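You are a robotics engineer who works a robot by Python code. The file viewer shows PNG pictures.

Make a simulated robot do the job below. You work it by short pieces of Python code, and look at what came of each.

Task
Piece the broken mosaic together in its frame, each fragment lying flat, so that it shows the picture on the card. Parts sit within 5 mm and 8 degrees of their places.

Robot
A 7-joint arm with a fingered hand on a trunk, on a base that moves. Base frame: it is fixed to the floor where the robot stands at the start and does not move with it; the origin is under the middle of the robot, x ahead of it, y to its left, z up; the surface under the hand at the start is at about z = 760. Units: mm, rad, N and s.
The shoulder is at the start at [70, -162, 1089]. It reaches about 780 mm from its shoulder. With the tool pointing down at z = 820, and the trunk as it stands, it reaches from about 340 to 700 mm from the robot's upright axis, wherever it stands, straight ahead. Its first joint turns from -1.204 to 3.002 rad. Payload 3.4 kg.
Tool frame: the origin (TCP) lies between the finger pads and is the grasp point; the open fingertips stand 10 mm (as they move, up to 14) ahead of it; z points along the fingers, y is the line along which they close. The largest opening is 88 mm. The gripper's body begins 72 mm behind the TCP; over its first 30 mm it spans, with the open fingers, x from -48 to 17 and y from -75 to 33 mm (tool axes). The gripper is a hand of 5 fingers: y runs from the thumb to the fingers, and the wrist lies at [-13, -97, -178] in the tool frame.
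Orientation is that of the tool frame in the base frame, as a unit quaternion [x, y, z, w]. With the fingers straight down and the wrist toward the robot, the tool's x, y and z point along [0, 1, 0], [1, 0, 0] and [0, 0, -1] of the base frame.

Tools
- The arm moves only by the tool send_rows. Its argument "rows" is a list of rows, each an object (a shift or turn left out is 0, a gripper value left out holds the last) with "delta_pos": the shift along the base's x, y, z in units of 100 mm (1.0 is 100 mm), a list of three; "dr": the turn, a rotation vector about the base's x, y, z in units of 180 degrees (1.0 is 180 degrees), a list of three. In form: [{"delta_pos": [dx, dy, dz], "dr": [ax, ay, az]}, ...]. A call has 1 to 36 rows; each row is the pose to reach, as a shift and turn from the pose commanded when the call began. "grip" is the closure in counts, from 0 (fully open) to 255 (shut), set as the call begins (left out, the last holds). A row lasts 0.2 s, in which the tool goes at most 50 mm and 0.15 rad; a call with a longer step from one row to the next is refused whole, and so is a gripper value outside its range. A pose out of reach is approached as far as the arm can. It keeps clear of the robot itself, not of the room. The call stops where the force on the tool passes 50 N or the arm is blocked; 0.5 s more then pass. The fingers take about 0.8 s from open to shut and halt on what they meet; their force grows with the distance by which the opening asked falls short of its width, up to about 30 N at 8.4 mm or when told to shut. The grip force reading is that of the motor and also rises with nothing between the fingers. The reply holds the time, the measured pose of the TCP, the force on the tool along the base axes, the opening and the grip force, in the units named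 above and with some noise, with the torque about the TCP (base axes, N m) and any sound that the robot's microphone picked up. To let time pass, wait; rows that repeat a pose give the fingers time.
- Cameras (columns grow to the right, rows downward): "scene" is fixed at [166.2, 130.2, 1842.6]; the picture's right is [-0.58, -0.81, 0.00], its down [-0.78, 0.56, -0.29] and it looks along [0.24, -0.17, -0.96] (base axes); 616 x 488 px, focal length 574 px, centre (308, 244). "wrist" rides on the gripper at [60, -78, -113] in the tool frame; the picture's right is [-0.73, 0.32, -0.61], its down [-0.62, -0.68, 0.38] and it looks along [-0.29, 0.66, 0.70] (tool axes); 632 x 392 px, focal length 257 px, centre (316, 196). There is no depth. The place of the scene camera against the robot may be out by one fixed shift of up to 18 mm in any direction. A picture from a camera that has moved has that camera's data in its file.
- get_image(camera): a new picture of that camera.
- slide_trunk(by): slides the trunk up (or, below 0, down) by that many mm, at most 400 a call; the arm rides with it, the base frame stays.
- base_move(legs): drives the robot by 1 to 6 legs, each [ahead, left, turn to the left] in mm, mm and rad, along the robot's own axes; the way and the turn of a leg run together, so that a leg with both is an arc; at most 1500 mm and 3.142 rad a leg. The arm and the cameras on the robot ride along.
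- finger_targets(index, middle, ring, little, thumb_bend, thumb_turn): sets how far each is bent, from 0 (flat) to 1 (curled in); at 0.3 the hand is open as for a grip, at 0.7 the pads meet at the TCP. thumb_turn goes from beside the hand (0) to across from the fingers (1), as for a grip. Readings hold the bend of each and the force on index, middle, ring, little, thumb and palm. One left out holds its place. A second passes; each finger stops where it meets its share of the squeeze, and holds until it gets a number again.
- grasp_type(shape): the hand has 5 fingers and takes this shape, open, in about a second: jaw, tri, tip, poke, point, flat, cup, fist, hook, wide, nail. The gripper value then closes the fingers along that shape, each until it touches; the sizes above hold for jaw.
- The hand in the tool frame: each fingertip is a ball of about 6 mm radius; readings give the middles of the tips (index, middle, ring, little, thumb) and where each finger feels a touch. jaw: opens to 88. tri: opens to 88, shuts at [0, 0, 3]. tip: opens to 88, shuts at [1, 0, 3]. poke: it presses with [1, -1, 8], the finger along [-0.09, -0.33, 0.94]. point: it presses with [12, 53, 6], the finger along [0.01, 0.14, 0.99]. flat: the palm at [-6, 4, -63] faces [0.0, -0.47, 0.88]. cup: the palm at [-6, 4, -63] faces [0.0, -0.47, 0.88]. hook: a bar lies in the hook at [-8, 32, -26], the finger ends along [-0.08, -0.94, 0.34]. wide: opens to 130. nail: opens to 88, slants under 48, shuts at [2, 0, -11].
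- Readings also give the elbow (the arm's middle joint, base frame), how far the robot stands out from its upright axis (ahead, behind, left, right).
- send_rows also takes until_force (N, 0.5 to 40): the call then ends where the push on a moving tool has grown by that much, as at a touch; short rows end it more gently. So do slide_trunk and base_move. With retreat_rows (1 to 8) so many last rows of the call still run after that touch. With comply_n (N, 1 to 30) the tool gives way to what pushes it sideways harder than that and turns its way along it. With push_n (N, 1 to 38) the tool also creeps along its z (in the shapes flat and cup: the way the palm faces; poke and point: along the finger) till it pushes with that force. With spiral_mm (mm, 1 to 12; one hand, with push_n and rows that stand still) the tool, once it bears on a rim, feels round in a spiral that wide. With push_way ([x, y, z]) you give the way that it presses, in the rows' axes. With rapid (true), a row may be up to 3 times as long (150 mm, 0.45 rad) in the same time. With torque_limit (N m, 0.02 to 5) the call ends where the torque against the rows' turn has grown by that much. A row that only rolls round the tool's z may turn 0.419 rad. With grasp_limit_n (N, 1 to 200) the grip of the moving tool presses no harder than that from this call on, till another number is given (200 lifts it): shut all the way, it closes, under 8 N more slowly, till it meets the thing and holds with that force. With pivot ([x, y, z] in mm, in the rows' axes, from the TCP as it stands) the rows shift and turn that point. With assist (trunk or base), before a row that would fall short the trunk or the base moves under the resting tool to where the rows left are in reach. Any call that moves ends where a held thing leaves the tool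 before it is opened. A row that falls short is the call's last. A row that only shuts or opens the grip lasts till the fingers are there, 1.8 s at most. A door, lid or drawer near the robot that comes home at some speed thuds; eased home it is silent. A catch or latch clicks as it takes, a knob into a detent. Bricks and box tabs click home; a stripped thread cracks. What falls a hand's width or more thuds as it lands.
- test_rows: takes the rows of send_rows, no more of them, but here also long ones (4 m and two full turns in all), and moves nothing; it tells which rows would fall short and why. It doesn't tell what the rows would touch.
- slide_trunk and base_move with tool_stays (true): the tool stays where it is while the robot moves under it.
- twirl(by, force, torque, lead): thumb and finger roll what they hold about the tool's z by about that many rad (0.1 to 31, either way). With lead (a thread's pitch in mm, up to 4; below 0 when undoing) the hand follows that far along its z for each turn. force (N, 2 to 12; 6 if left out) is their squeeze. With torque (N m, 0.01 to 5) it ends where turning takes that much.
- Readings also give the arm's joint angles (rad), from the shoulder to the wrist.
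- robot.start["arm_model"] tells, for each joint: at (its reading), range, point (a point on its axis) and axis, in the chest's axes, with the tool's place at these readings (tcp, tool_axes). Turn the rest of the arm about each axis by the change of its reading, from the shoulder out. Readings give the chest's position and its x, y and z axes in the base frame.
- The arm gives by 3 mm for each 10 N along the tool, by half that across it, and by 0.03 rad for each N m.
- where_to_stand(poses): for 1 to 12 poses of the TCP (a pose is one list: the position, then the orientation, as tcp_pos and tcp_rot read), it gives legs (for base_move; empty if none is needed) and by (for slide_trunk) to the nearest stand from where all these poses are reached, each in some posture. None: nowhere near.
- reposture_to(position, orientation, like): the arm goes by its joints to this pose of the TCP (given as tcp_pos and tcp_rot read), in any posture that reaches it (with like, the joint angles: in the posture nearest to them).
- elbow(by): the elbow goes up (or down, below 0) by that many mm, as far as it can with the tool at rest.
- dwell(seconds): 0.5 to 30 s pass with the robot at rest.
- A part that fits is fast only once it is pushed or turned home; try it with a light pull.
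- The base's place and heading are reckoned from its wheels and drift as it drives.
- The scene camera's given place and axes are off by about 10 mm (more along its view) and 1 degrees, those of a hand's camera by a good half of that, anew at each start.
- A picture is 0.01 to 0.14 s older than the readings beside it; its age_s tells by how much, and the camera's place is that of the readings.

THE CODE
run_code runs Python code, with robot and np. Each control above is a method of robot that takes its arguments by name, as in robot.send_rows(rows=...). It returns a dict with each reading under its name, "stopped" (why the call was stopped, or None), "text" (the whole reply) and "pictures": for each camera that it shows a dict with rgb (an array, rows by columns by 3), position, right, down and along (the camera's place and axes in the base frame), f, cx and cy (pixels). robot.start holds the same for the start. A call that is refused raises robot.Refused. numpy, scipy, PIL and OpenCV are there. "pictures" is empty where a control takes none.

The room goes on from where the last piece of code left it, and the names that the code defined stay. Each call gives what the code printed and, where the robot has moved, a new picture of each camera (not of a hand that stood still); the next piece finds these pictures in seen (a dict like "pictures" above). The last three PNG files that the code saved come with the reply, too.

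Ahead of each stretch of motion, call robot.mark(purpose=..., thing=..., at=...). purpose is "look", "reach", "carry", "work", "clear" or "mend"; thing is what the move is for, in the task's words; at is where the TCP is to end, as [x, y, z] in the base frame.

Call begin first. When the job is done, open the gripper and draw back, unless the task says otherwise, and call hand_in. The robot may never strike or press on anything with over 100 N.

Request:
begin()

```text
The code runs in /workdir/runs/start0.
time_s: 0.0
tcp_pos: [433.3, -143.4, 1065.1]
tcp_rot: [0.707, 0.707, 0.0, -0.001]
contact_force: [0.0, -0.1, 0.2]
ft_torque: [0.02, 0.02, -0.03]
width: 87.5
grasp_force: 0.1
shape: jaw
bend: [0.3, 0.3, 0.3, 0.3, 0.3, 0.97]
finger forces: [0.0, 0.0, 0.1, 0.0, 0.0, 0.0]
fingertips: [[5.4, 49.4, 2.2], [-8.7, 50.1, 2.9], [-22.9, 49.8, -0.1], [-35.6, 47.6, -16.0], [-0.1, -50.0, 1.1]]
joint angles: [2.283, 0.935, -1.796, 2.22, 1.499, -1.41, 1.285]
elbow: [232.7, -395.9, 1219.6]
trunk travel left (down, up): [-575.0, 365.0]
robot x, y, heading: [2.6, -1.6, 0.006]
stands out: [497.0, 261.0, 261.0, 462.0]
chest position: [2.1, -1.9, 1088.1]
chest axes: [[1.0, 0.0, -0.0005], [0.0, 1.0, 0.0018], [0.0005, -0.0018, 1.0]]
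at 0 s; pictures: scene, wrist
```

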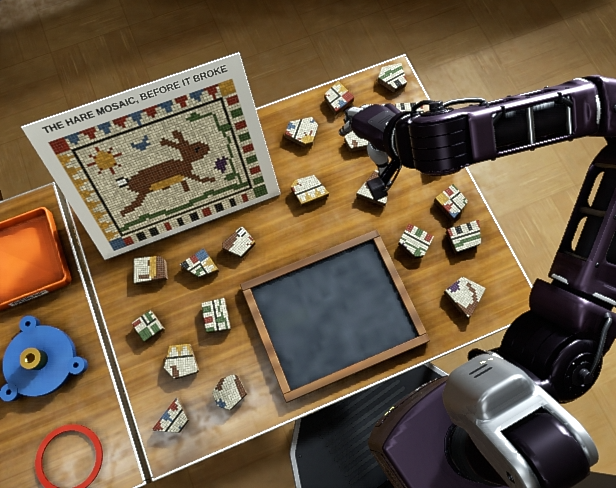

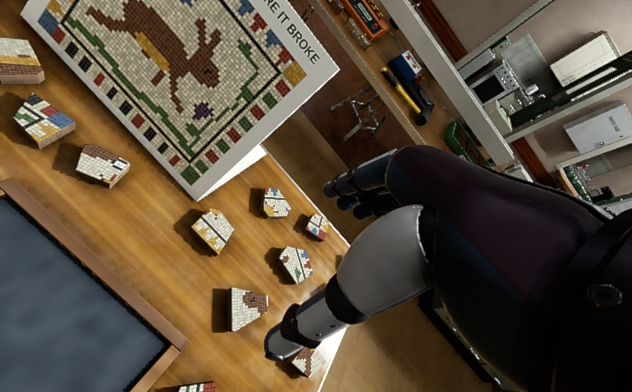

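```python
import numpy as np, cv2, os
from PIL import Image
print(os.getcwd())
S=robot.start
print(S.keys())
for k,v in S['pictures'].items():
    print(k,{a:(b if a!='rgb' else b.shape) for a,b in v.items()})
print(S['arm_model'])
sc=S['pictures']['scene']['rgb']; wr=S['pictures']['wrist']['rgb']
Image.fromarray(sc).save('scene0_raw.png');Image.fromarray(wr).save('wrist0_raw.png')
Image.fromarray(sc).resize((616*3,488*3),Image.LANCZOS).save('scene0.png')
Image.fromarray(wr).resize((632*3,392*3),Image.LANCZOS).save('wrist0.png')
```

```text
/workdir/runs/start0
dict_keys(['stopped', 'text', 'time_s', 'tcp_pos', 'tcp_rot', 'contact_force', 'ft_torque', 'width', 'grasp_force', 'shape', 'bend', 'finger forces', 'fingertips', 'joint angles', 'elbow', 'trunk travel left (down, up)', 'robot x, y, heading', 'stands out', 'chest position', 'chest axes', 'pictures', 'arm_model'])
scene {'position': array([ 166.2,  130.2, 1842.6]), 'right': array([-0.5833, -0.8123,  0.    ]), 'down': array([-0.7765,  0.5577, -0.2932]), 'along': array([ 0.2382, -0.171 , -0.956 ]), 'f': 573.9, 'cx': 308.0, 'cy': 244.0, 'age_s': 0.044, 'rgb': (488, 616, 3)}
wrist {'position': array([ 356.1,  -84.2, 1177.9]), 'right': array([ 0.3226, -0.7274,  0.6056]), 'down': array([-0.6825, -0.6221, -0.3836]), 'along': array([ 0.6558, -0.2896, -0.6972]), 'f': 256.9, 'cx': 316.0, 'cy': 196.0, 'age_s': 0.021, 'rgb': (392, 632, 3)}
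{'at': [2.28307, 0.93585, -1.79664, 2.21936, 1.49837, -1.41058, 1.28474], 'range': [[-1.15192, 2.96706], [-0.40143, 2.56563], [-2.56563, 2.56563], [0.03491, 2.51327], [-2.86234, 2.86234], [-1.41372, 1.41372], [-3.00197, 3.00197]], 'point': [[69.5, -93.2, 0.2], [69.5, -159.8, 0.3], [111.1, -234.3, 36.4], [229.2, -391.8, 130.4], [278.8, -321.0, 148.3], [335.4, -152.8, 155.0], [368.5, -152.9, 111.1]], 'axis': [[0.0, -1.0, 0.0018], [0.654, -0.0013, -0.7565], [0.4487, -0.8044, 0.3893], [-0.501, 0.1343, 0.855], [0.3187, 0.9471, 0.038], [0.7663, -0.2811, 0.5778], [0.6016, -0.0019, -0.7988]], 'slides': [False, False, False, False, False, False, False], 'tcp': [432.2, -140.7, -22.8], 'tool_axes': [[0.0002, 1.0, -0.0022], [1.0, -0.0002, -0.0003], [-0.0003, -0.0022, -1.0]]}
at 0 s; pictures: wrist0_raw.png, scene0.png, wrist0.png
```

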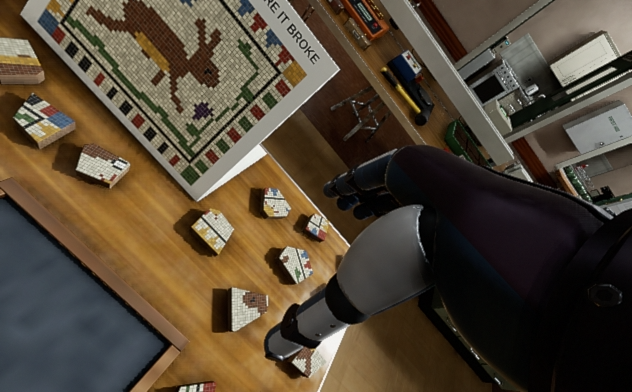

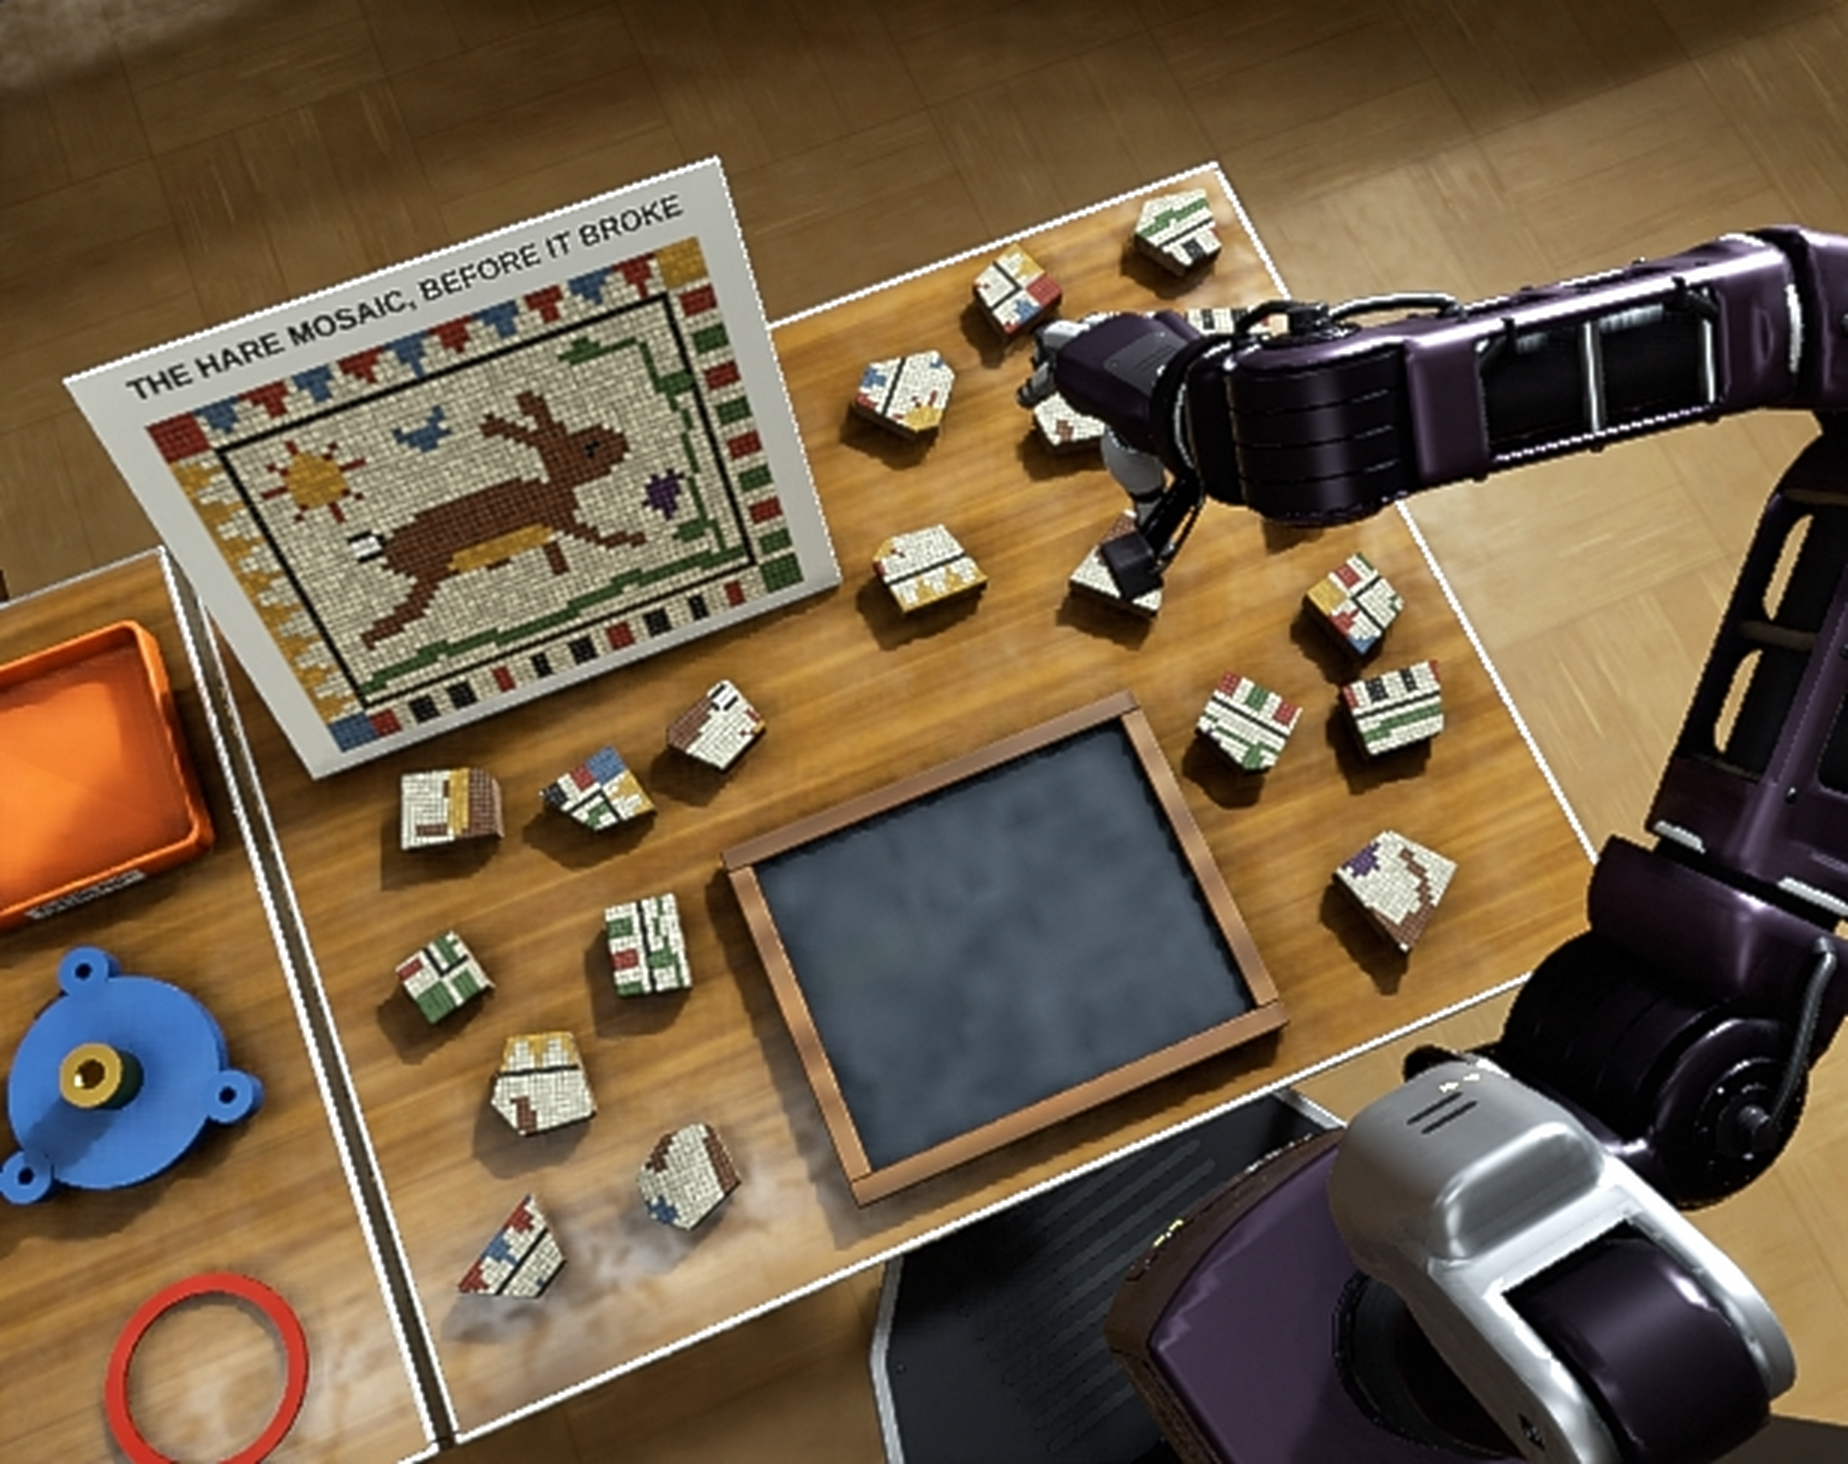

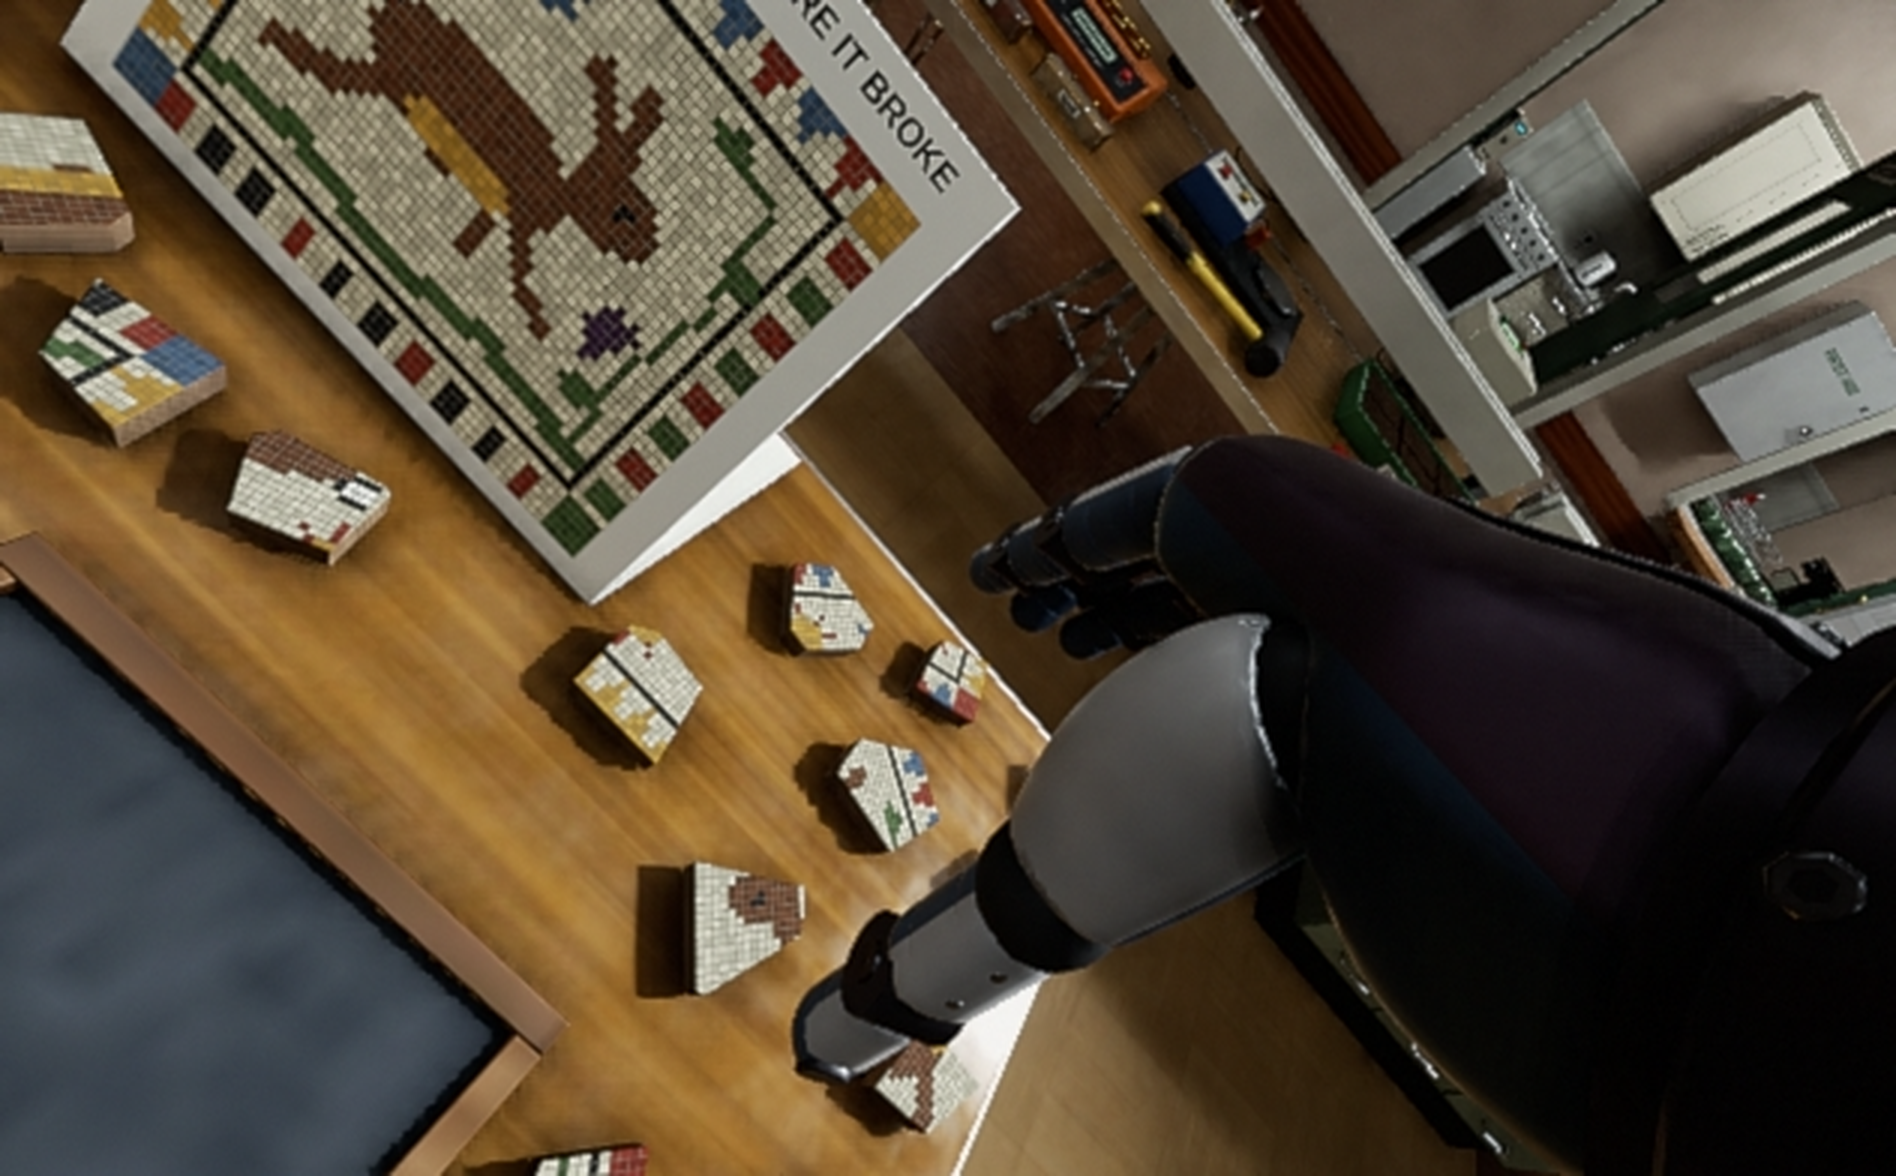

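```python
import time, pickle
from scipy.spatial.transform import Rotation as Rot
def grab(cam,n=6):
    ims=[];last=None
    for i in range(n):
        r=robot.get_image(camera=cam)
        last=r
        ims.append(r['pictures'][cam]['rgb'].astype(np.float32))
    p=dict(last['pictures'][cam]); p['rgb']=np.mean(ims,0); p['std']=np.std(ims,0).mean()
    p['read']={k:v for k,v in last.items() if k!='pictures'}
    return p
t=time.time()
sc0=grab('scene',8); wr0=grab('wrist',8)
print(time.time()-t, sc0['std'], wr0['std'])
print(sc0['read'])
def camR(c): return np.array([c['right'],c['down'],c['along']])
def proj(c,P):
    P=np.asarray(P,float); q=(P-c['position'])@camR(c).T
    return np.stack([c['cx']+c['f']*q[...,0]/q[...,2], c['cy']+c['f']*q[...,1]/q[...,2]],-1)
def ray(c,uv):
    uv=np.asarray(uv,float)
    d=np.stack([(uv[...,0]-c['cx'])/c['f'],(uv[...,1]-c['cy'])/c['f'],np.ones(uv.shape[:-1])],-1)
    return d@camR(c)
def back(c,uv,z):
    d=ray(c,uv); t=(z-c['position'][2])/d[...,2]
    return c['position']+d*t[...,None]
def ortho(c,x0,x1,y0,y1,z,s=2.0):
    # picture: up = +x, left = +y
    H=int(round((x1-x0)*s));W=int(round((y1-y0)*s))
    r,cc=np.mgrid[0:H,0:W]
    P=np.stack([x1-(r+.5)/s,y1-(cc+.5)/s,np.full(r.shape,z,float)],-1)
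    uv=(proj(c,P)-0.5).astype(np.float32)
    dep=(P-c['position'])@c['along']
    uv[dep<1]=-100
    return cv2.remap(c['rgb'].astype(np.float32),uv[...,0],uv[...,1],cv2.INTER_CUBIC)
def save(im,name): Image.fromarray(np.clip(im,0,255).astype(np.uint8)).save(name)
def grid(im,x0,x1,y0,y1,s,step=50):
    im=np.clip(im,0,255).astype(np.uint8).copy()
    for x in range(int(np.ceil(x0/step))*step,int(x1)+1,step):
        r=int((x1-x)*s); cv2.line(im,(0,r),(12,r),(0,255,255),1); cv2.putText(im,str(x),(14,r+4),0,0.45,(0,255,255),1)
    for y in range(int(np.ceil(y0/step))*step,int(y1)+1,step):
        c=int((y1-y)*s); cv2.line(im,(c,0),(c,12),(0,255,255),1); cv2.putText(im,str(y),(c-12,26),0,0.45,(0,255,255),1)
    return im
o=ortho(sc0,100,800,-550,550,780,1.7)
save(grid(o,100,800,-550,550,1.7),'o.png')
```

```text
10.966378211975098 0.7149757 2.7412853
{'stopped': None, 'text': 'taken', 'taken': ''}
at 0 s; pictures: o.png
```

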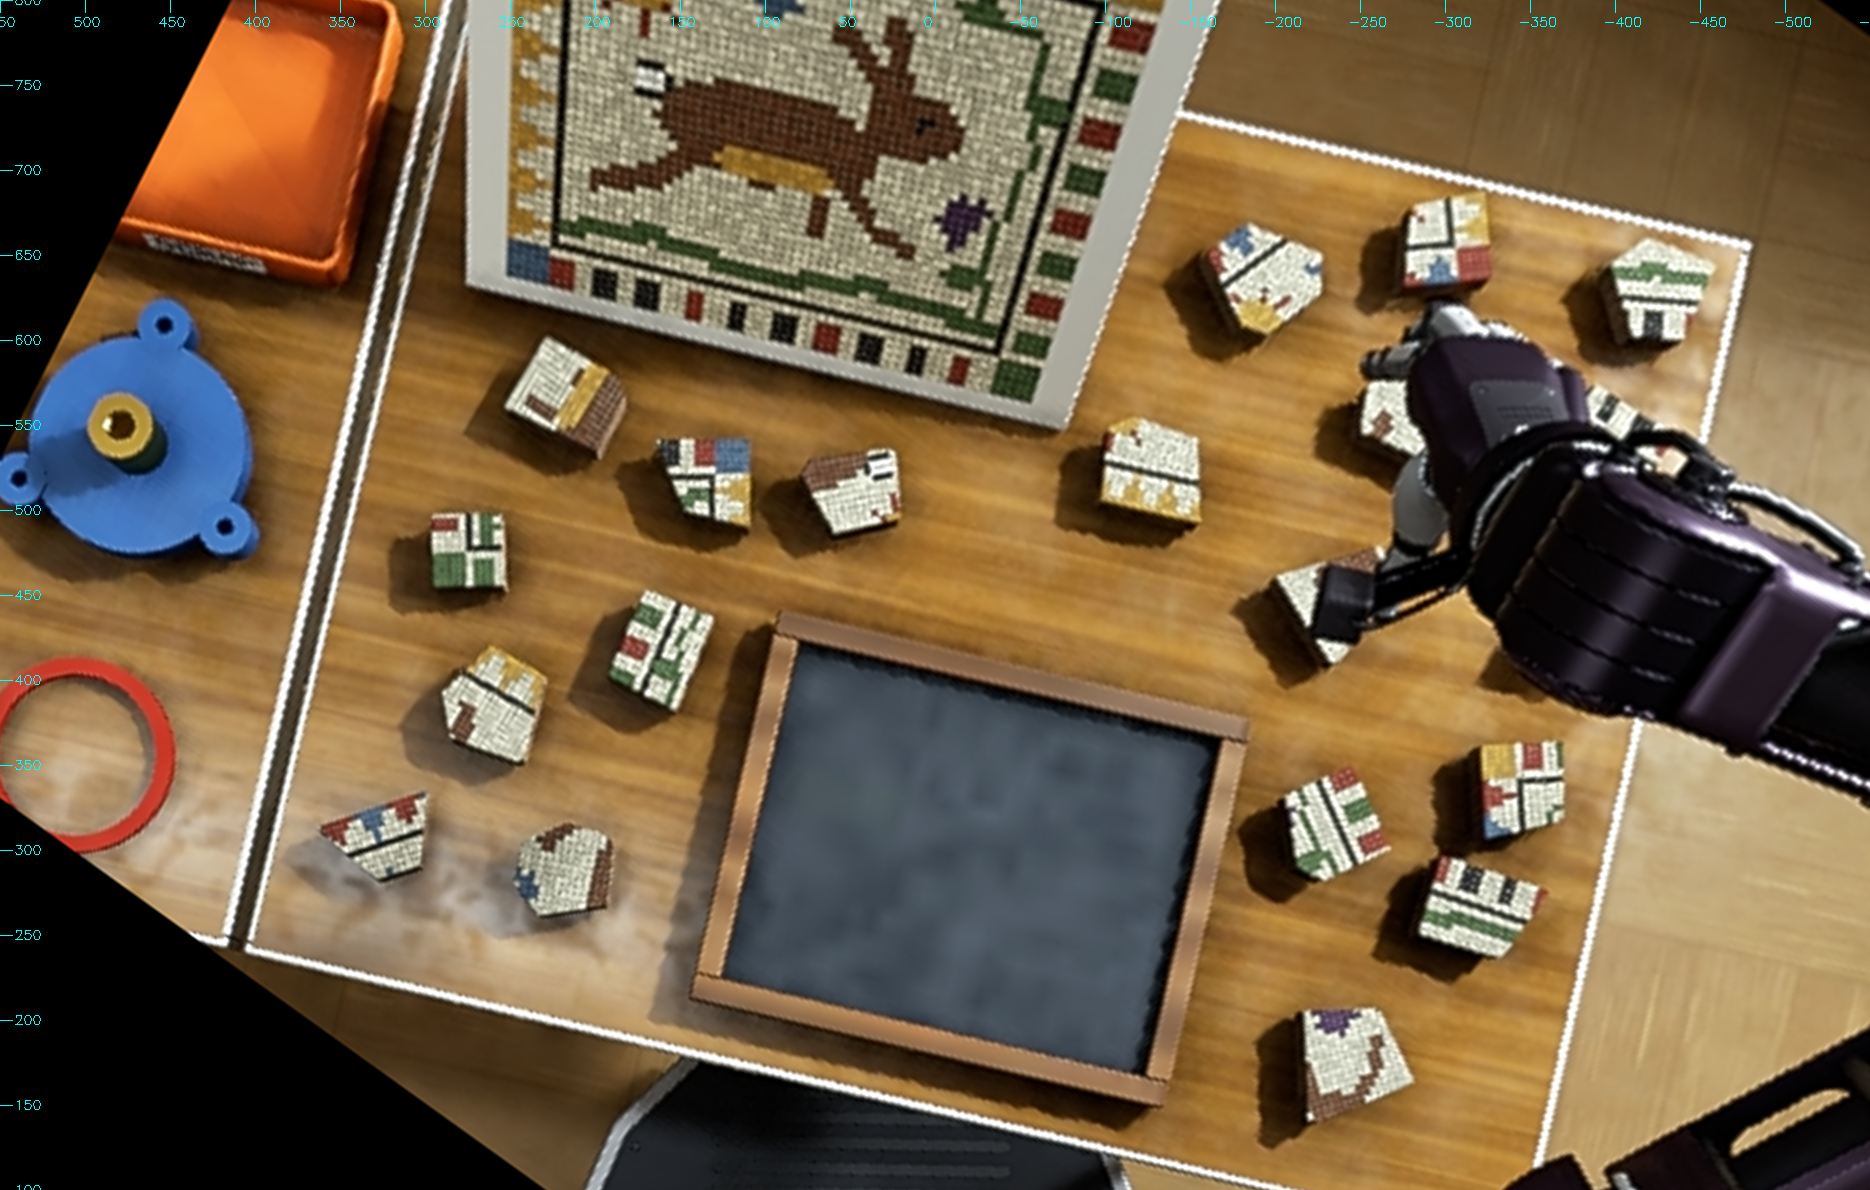

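```python
def zoom(im,u0,v0,u1,v1,k,step=10):
    a=cv2.resize(np.clip(im[v0:v1,u0:u1],0,255).astype(np.uint8),None,fx=k,fy=k,interpolation=cv2.INTER_CUBIC)
    for u in range(int(np.ceil(u0/step))*step,u1,step):
        c=int((u-u0)*k); cv2.line(a,(c,0),(c,8),(0,255,255),1); cv2.putText(a,str(u),(c-12,22),0,0.42,(0,255,255),1)
    for v in range(int(np.ceil(v0/step))*step,v1,step):
        r=int((v-v0)*k); cv2.line(a,(0,r),(8,r),(0,255,255),1); cv2.putText(a,str(v),(10,r+4),0,0.42,(0,255,255),1)
    return a
save(zoom(sc0['rgb'],10,40,290,270,6),'a.png')
save(zoom(wr0['rgb'],0,0,350,392,4),'b.png')
save(zoom(sc0['rgb'],230,220,440,410,7),'c.png')
```

```text
at 0 s; pictures: a.png, b.png, c.png
```

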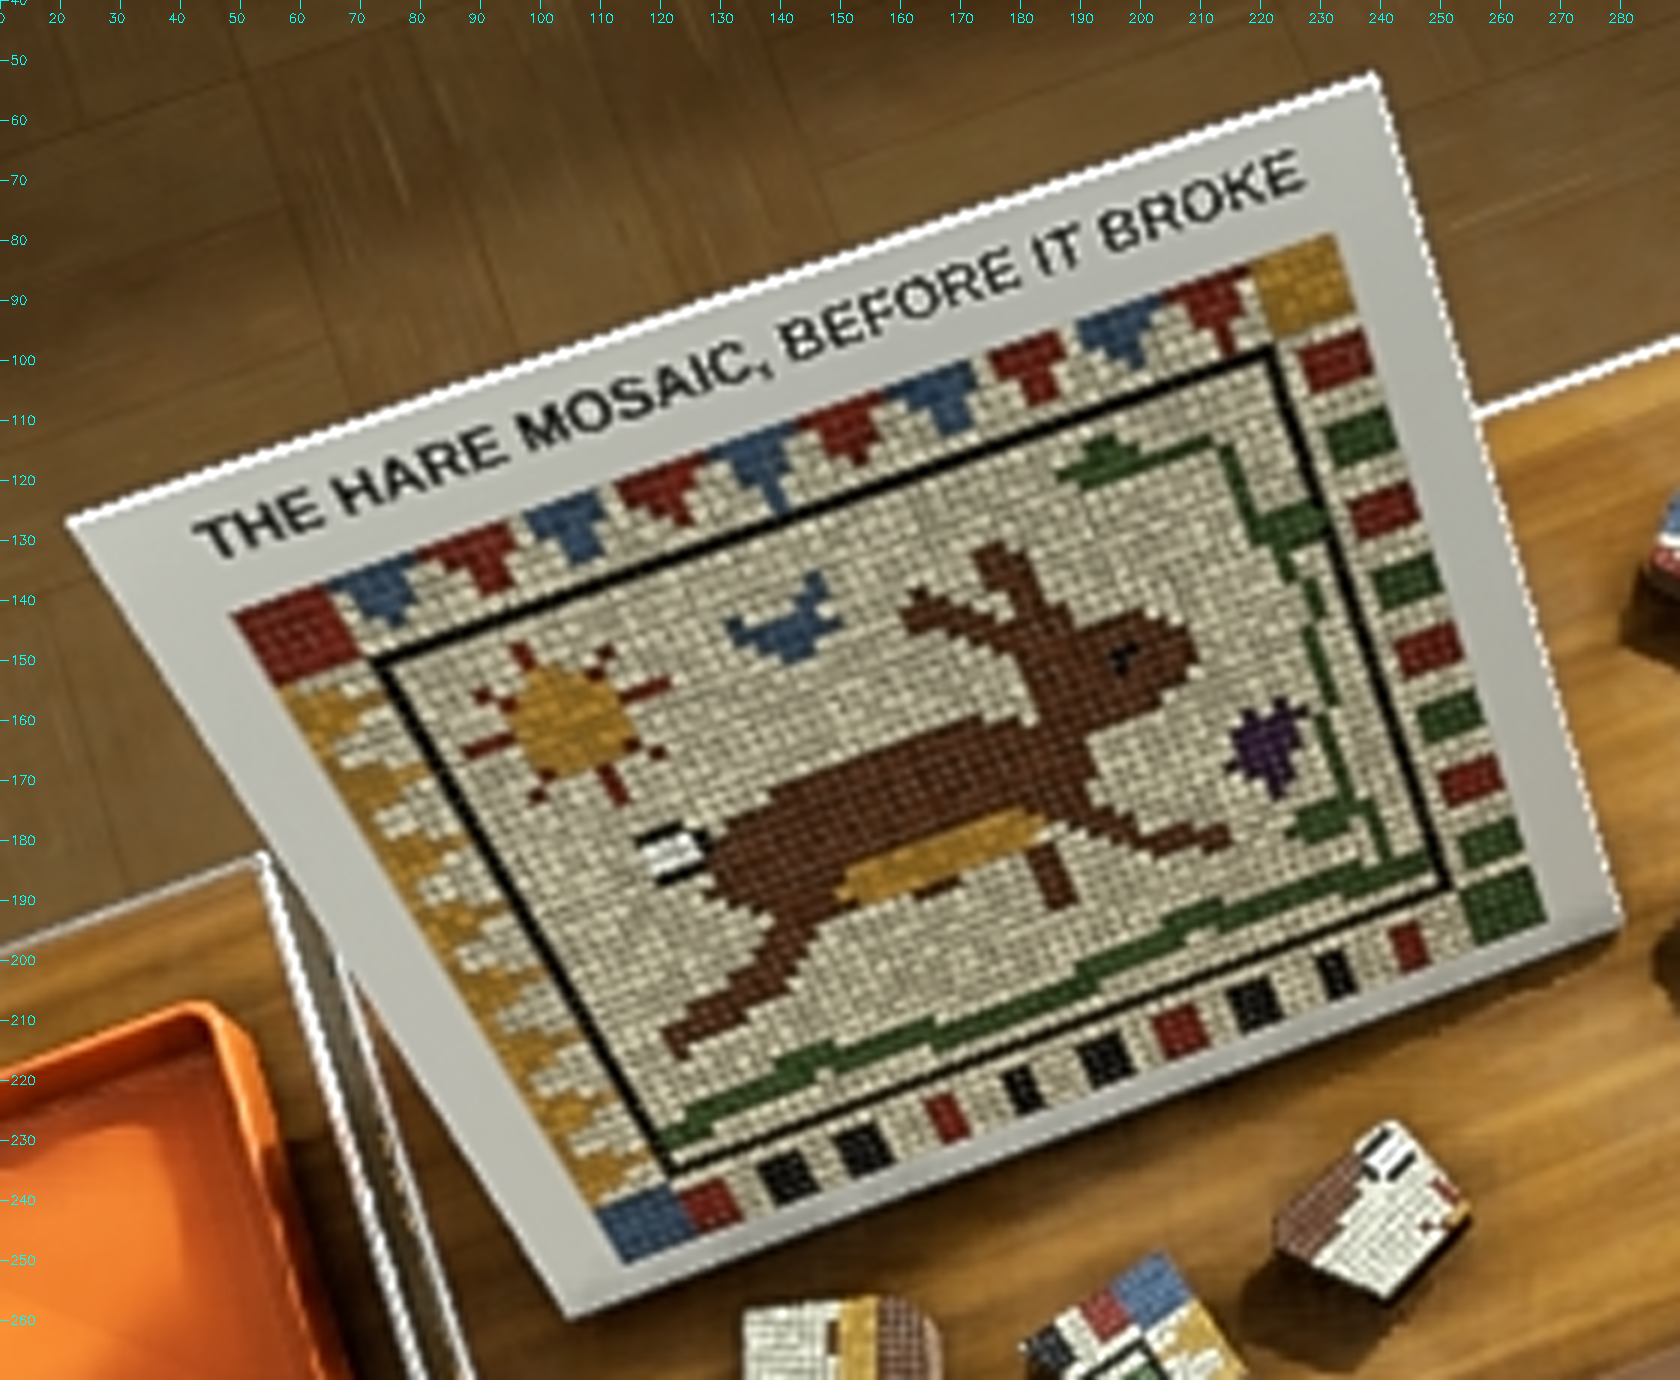

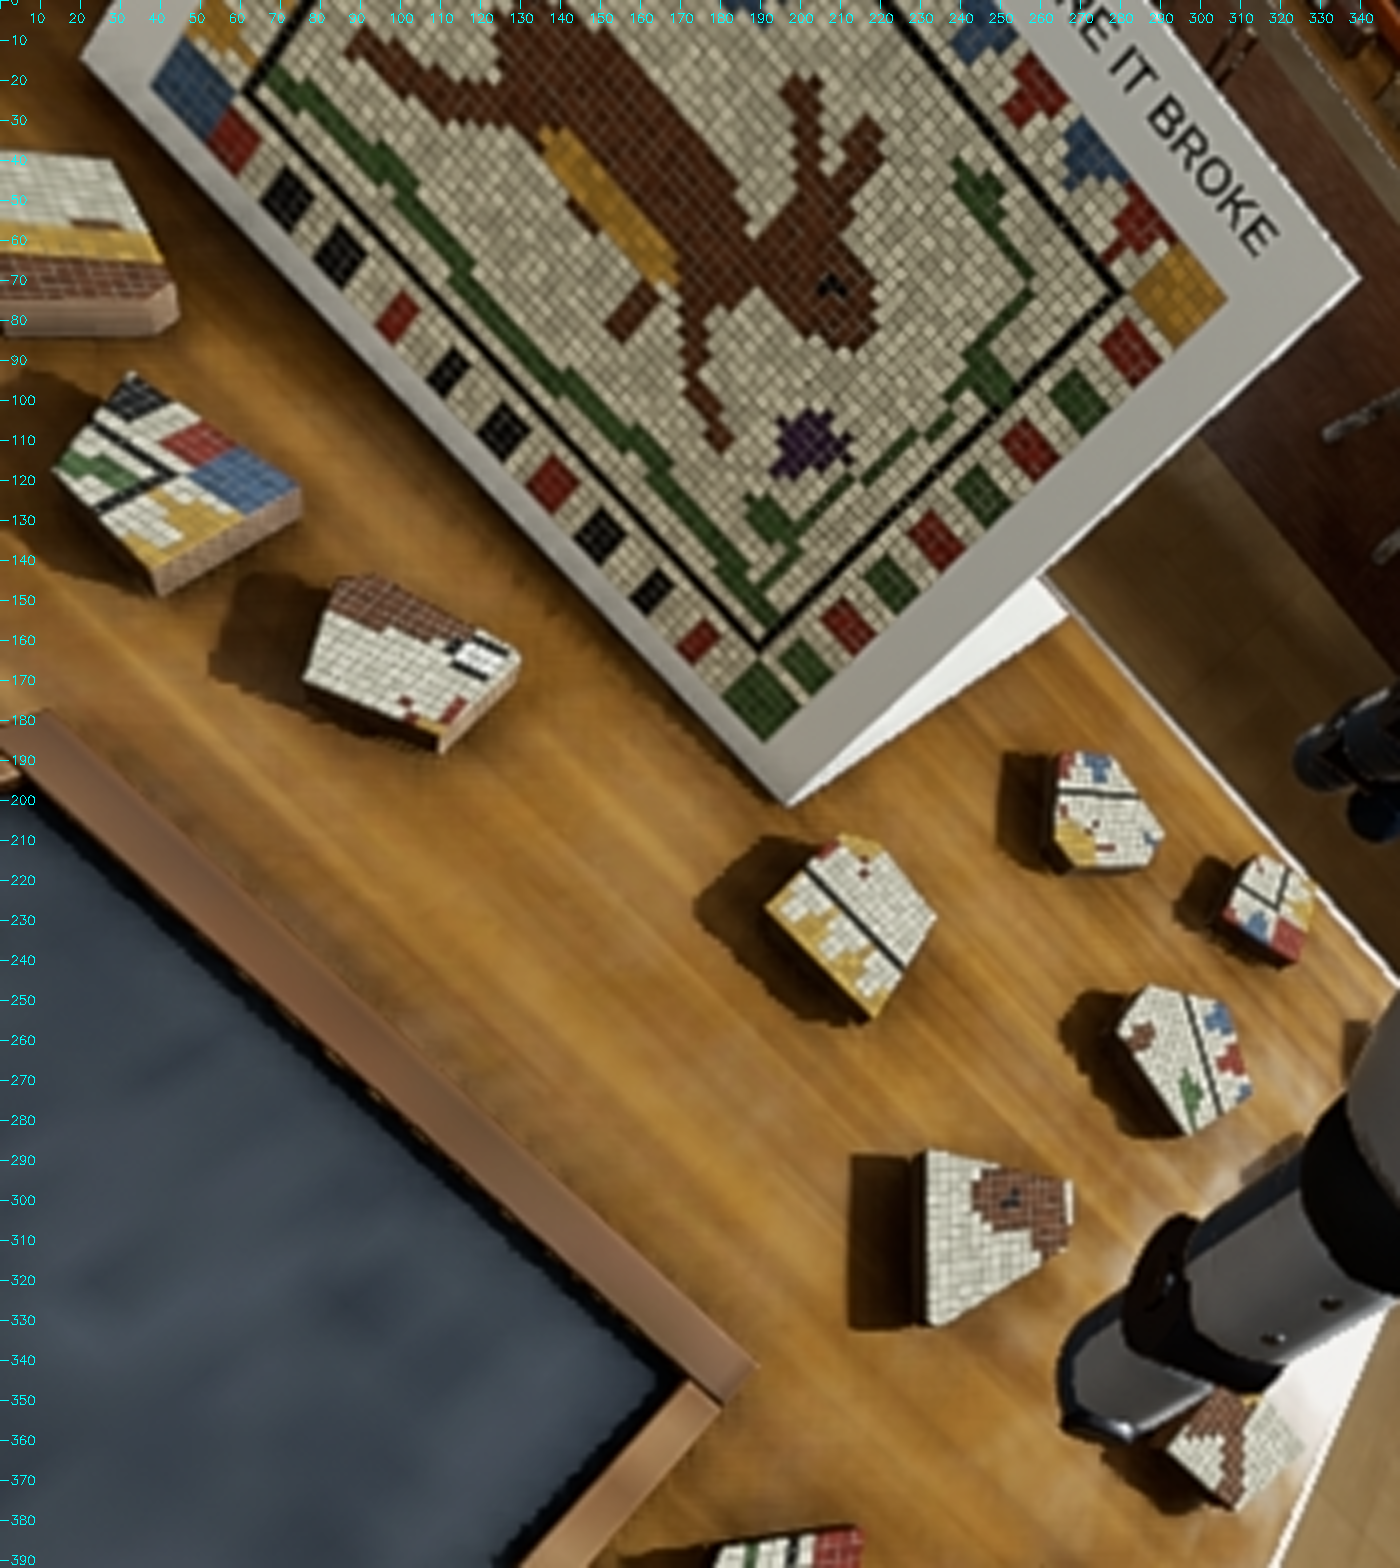

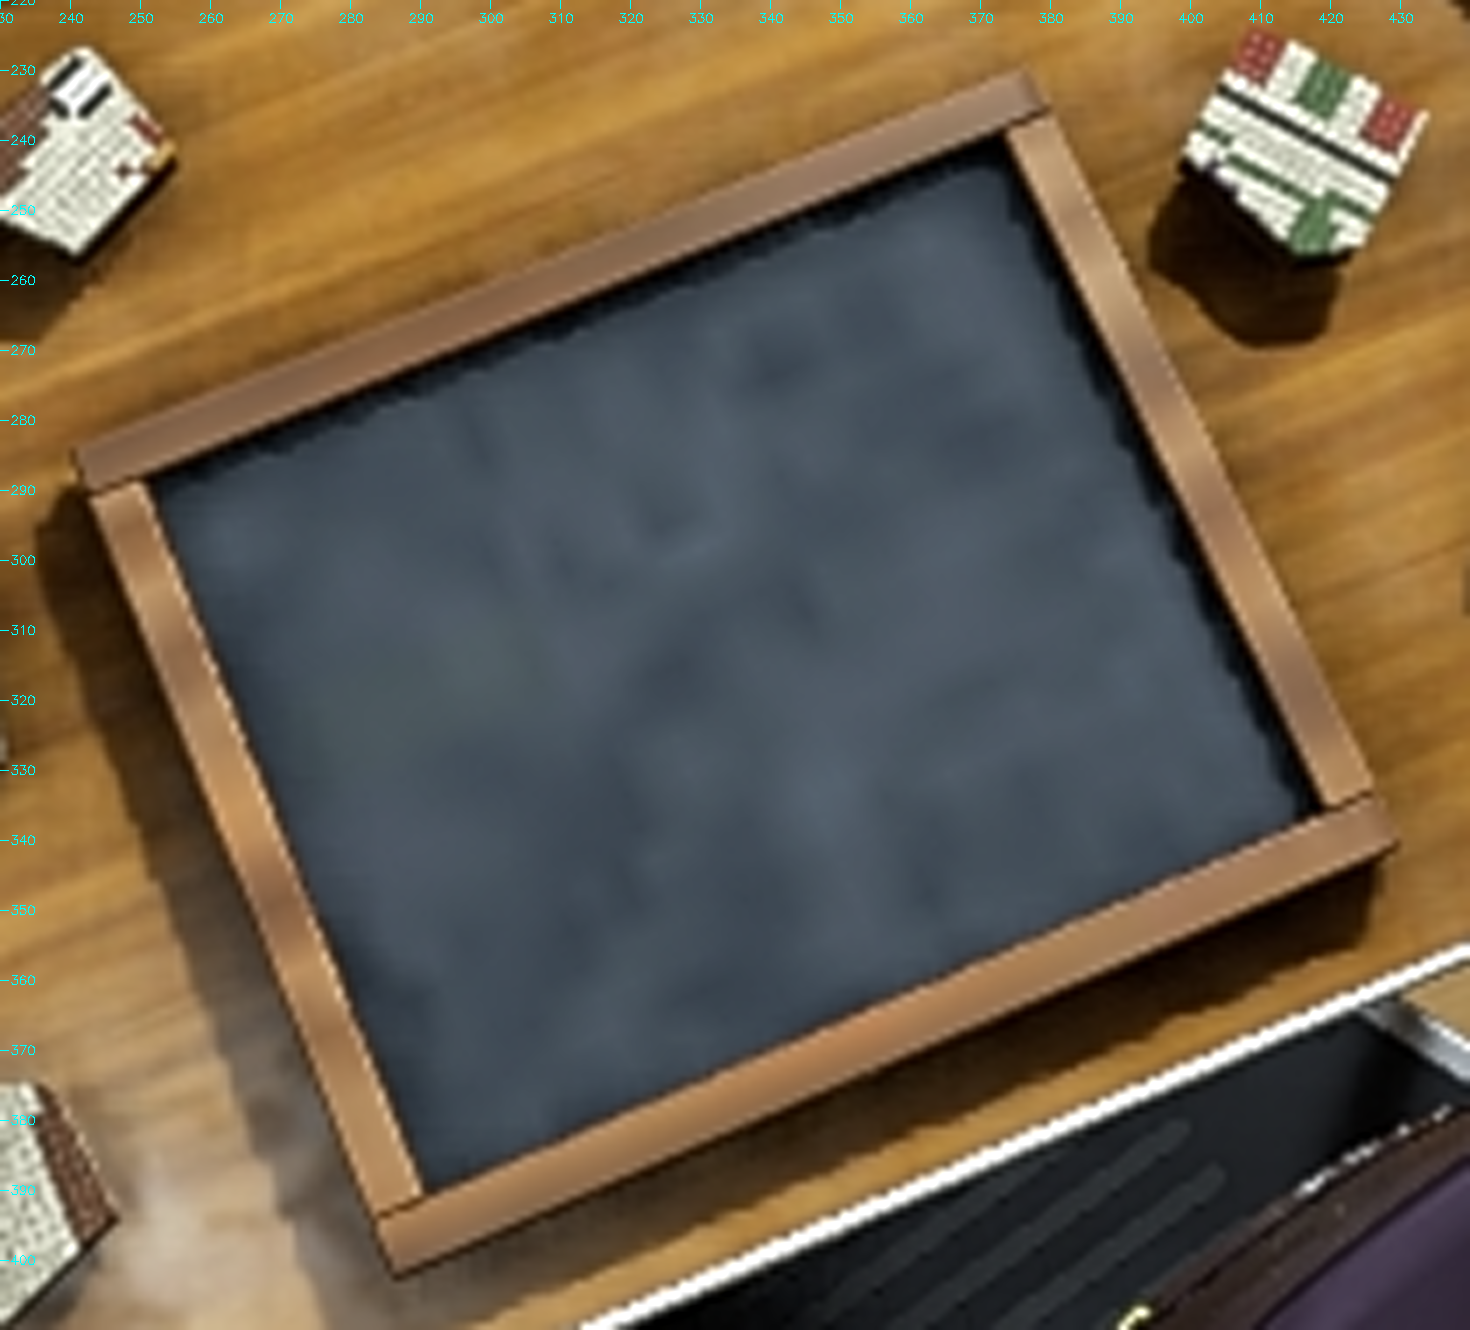

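```python
src=np.float32([[48.3,142.2],[232.5,78.7],[268.2,193.5],[114.7,251.0]])
Wm,Hm=250.,200.
k=6;m=10
dst=np.float32([[0,0],[Wm,0],[Wm,Hm],[0,Hm]])
Hc=cv2.getPerspectiveTransform((dst+m)*k-0.5,src-0.5)
card=cv2.warpPerspective(sc0['rgb'],Hc,(int((Wm+2*m)*k),int((Hm+2*m)*k)),flags=cv2.INTER_CUBIC|cv2.WARP_INVERSE_MAP)
save(card*1.2,'card.png')
def tri(obs):
    A=np.zeros((3,3));b=np.zeros(3)
    for c,uv in obs:
        d=ray(c,uv);d/=np.linalg.norm(d);M=np.eye(3)-np.outer(d,d);A+=M;b+=M@c['position']
    P=np.linalg.solve(A,b)
    return P,[np.round(proj(c,P)-uv,1) for c,uv in obs]
pairs={'cardBR':((280.5,193.5),(197.5,201.5)),'cardBL':((105,260),(20,15)),'picBR':((268.2,193.5),(191.3,185.5)),'picTR':((232.5,78.7),(307,74.7)),'picBL':((114.7,251),(37.7,21.5)),
'frameTRo':((376.3,229.8),(190,341.3)),'frameTLo':((240,284.7),(12,177)),'frameTRi':((373.3,238.5),(173,345)),'blue':((203.5,248.5),(75,122.5))}
for n,(a,b) in pairs.items(): print(n,*tri([(sc0,a),(wr0,b)]))
```

```text
cardBR [538.37162893 -71.44076096 810.85995596] [array([-0.1, -0.7]), array([-0.9,  0.3])]
cardBL [637.70247108 277.75836772 765.38165196] [array([0.1, 0.4]), array([ 0.8, -0.2])]
picBR [549.55307024 -50.84669854 817.76520817] [array([-0.1, -0.6]), array([-0.8,  0.3])]
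picTR [684.1791007  -80.4283691  999.10740652] [array([-2.4,  3.5]), array([5.1, 1.7])]
picBL [636.95997307 251.44674678 779.66090461] [array([-0. ,  0.1]), array([ 0.2, -0. ])]
frameTRo [ 397.3801364  -204.59376052  692.58855014] [array([-3.4,  0.4]), array([2.1, 4.2])]
frameTLo [444.81128619  92.0954646  780.63244904] [array([-1.4, -1.8]), array([-3.6,  2.9])]
frameTRi [ 381.12236465 -179.61184113  721.44125752] [array([-3.7,  0.2]), array([1.9, 5.1])]
blue [540.48930702 109.26963044 786.35158938] [array([-0.3, -0.7]), array([-1.1,  0.5])]
at 0 s; pictures: card.png
```

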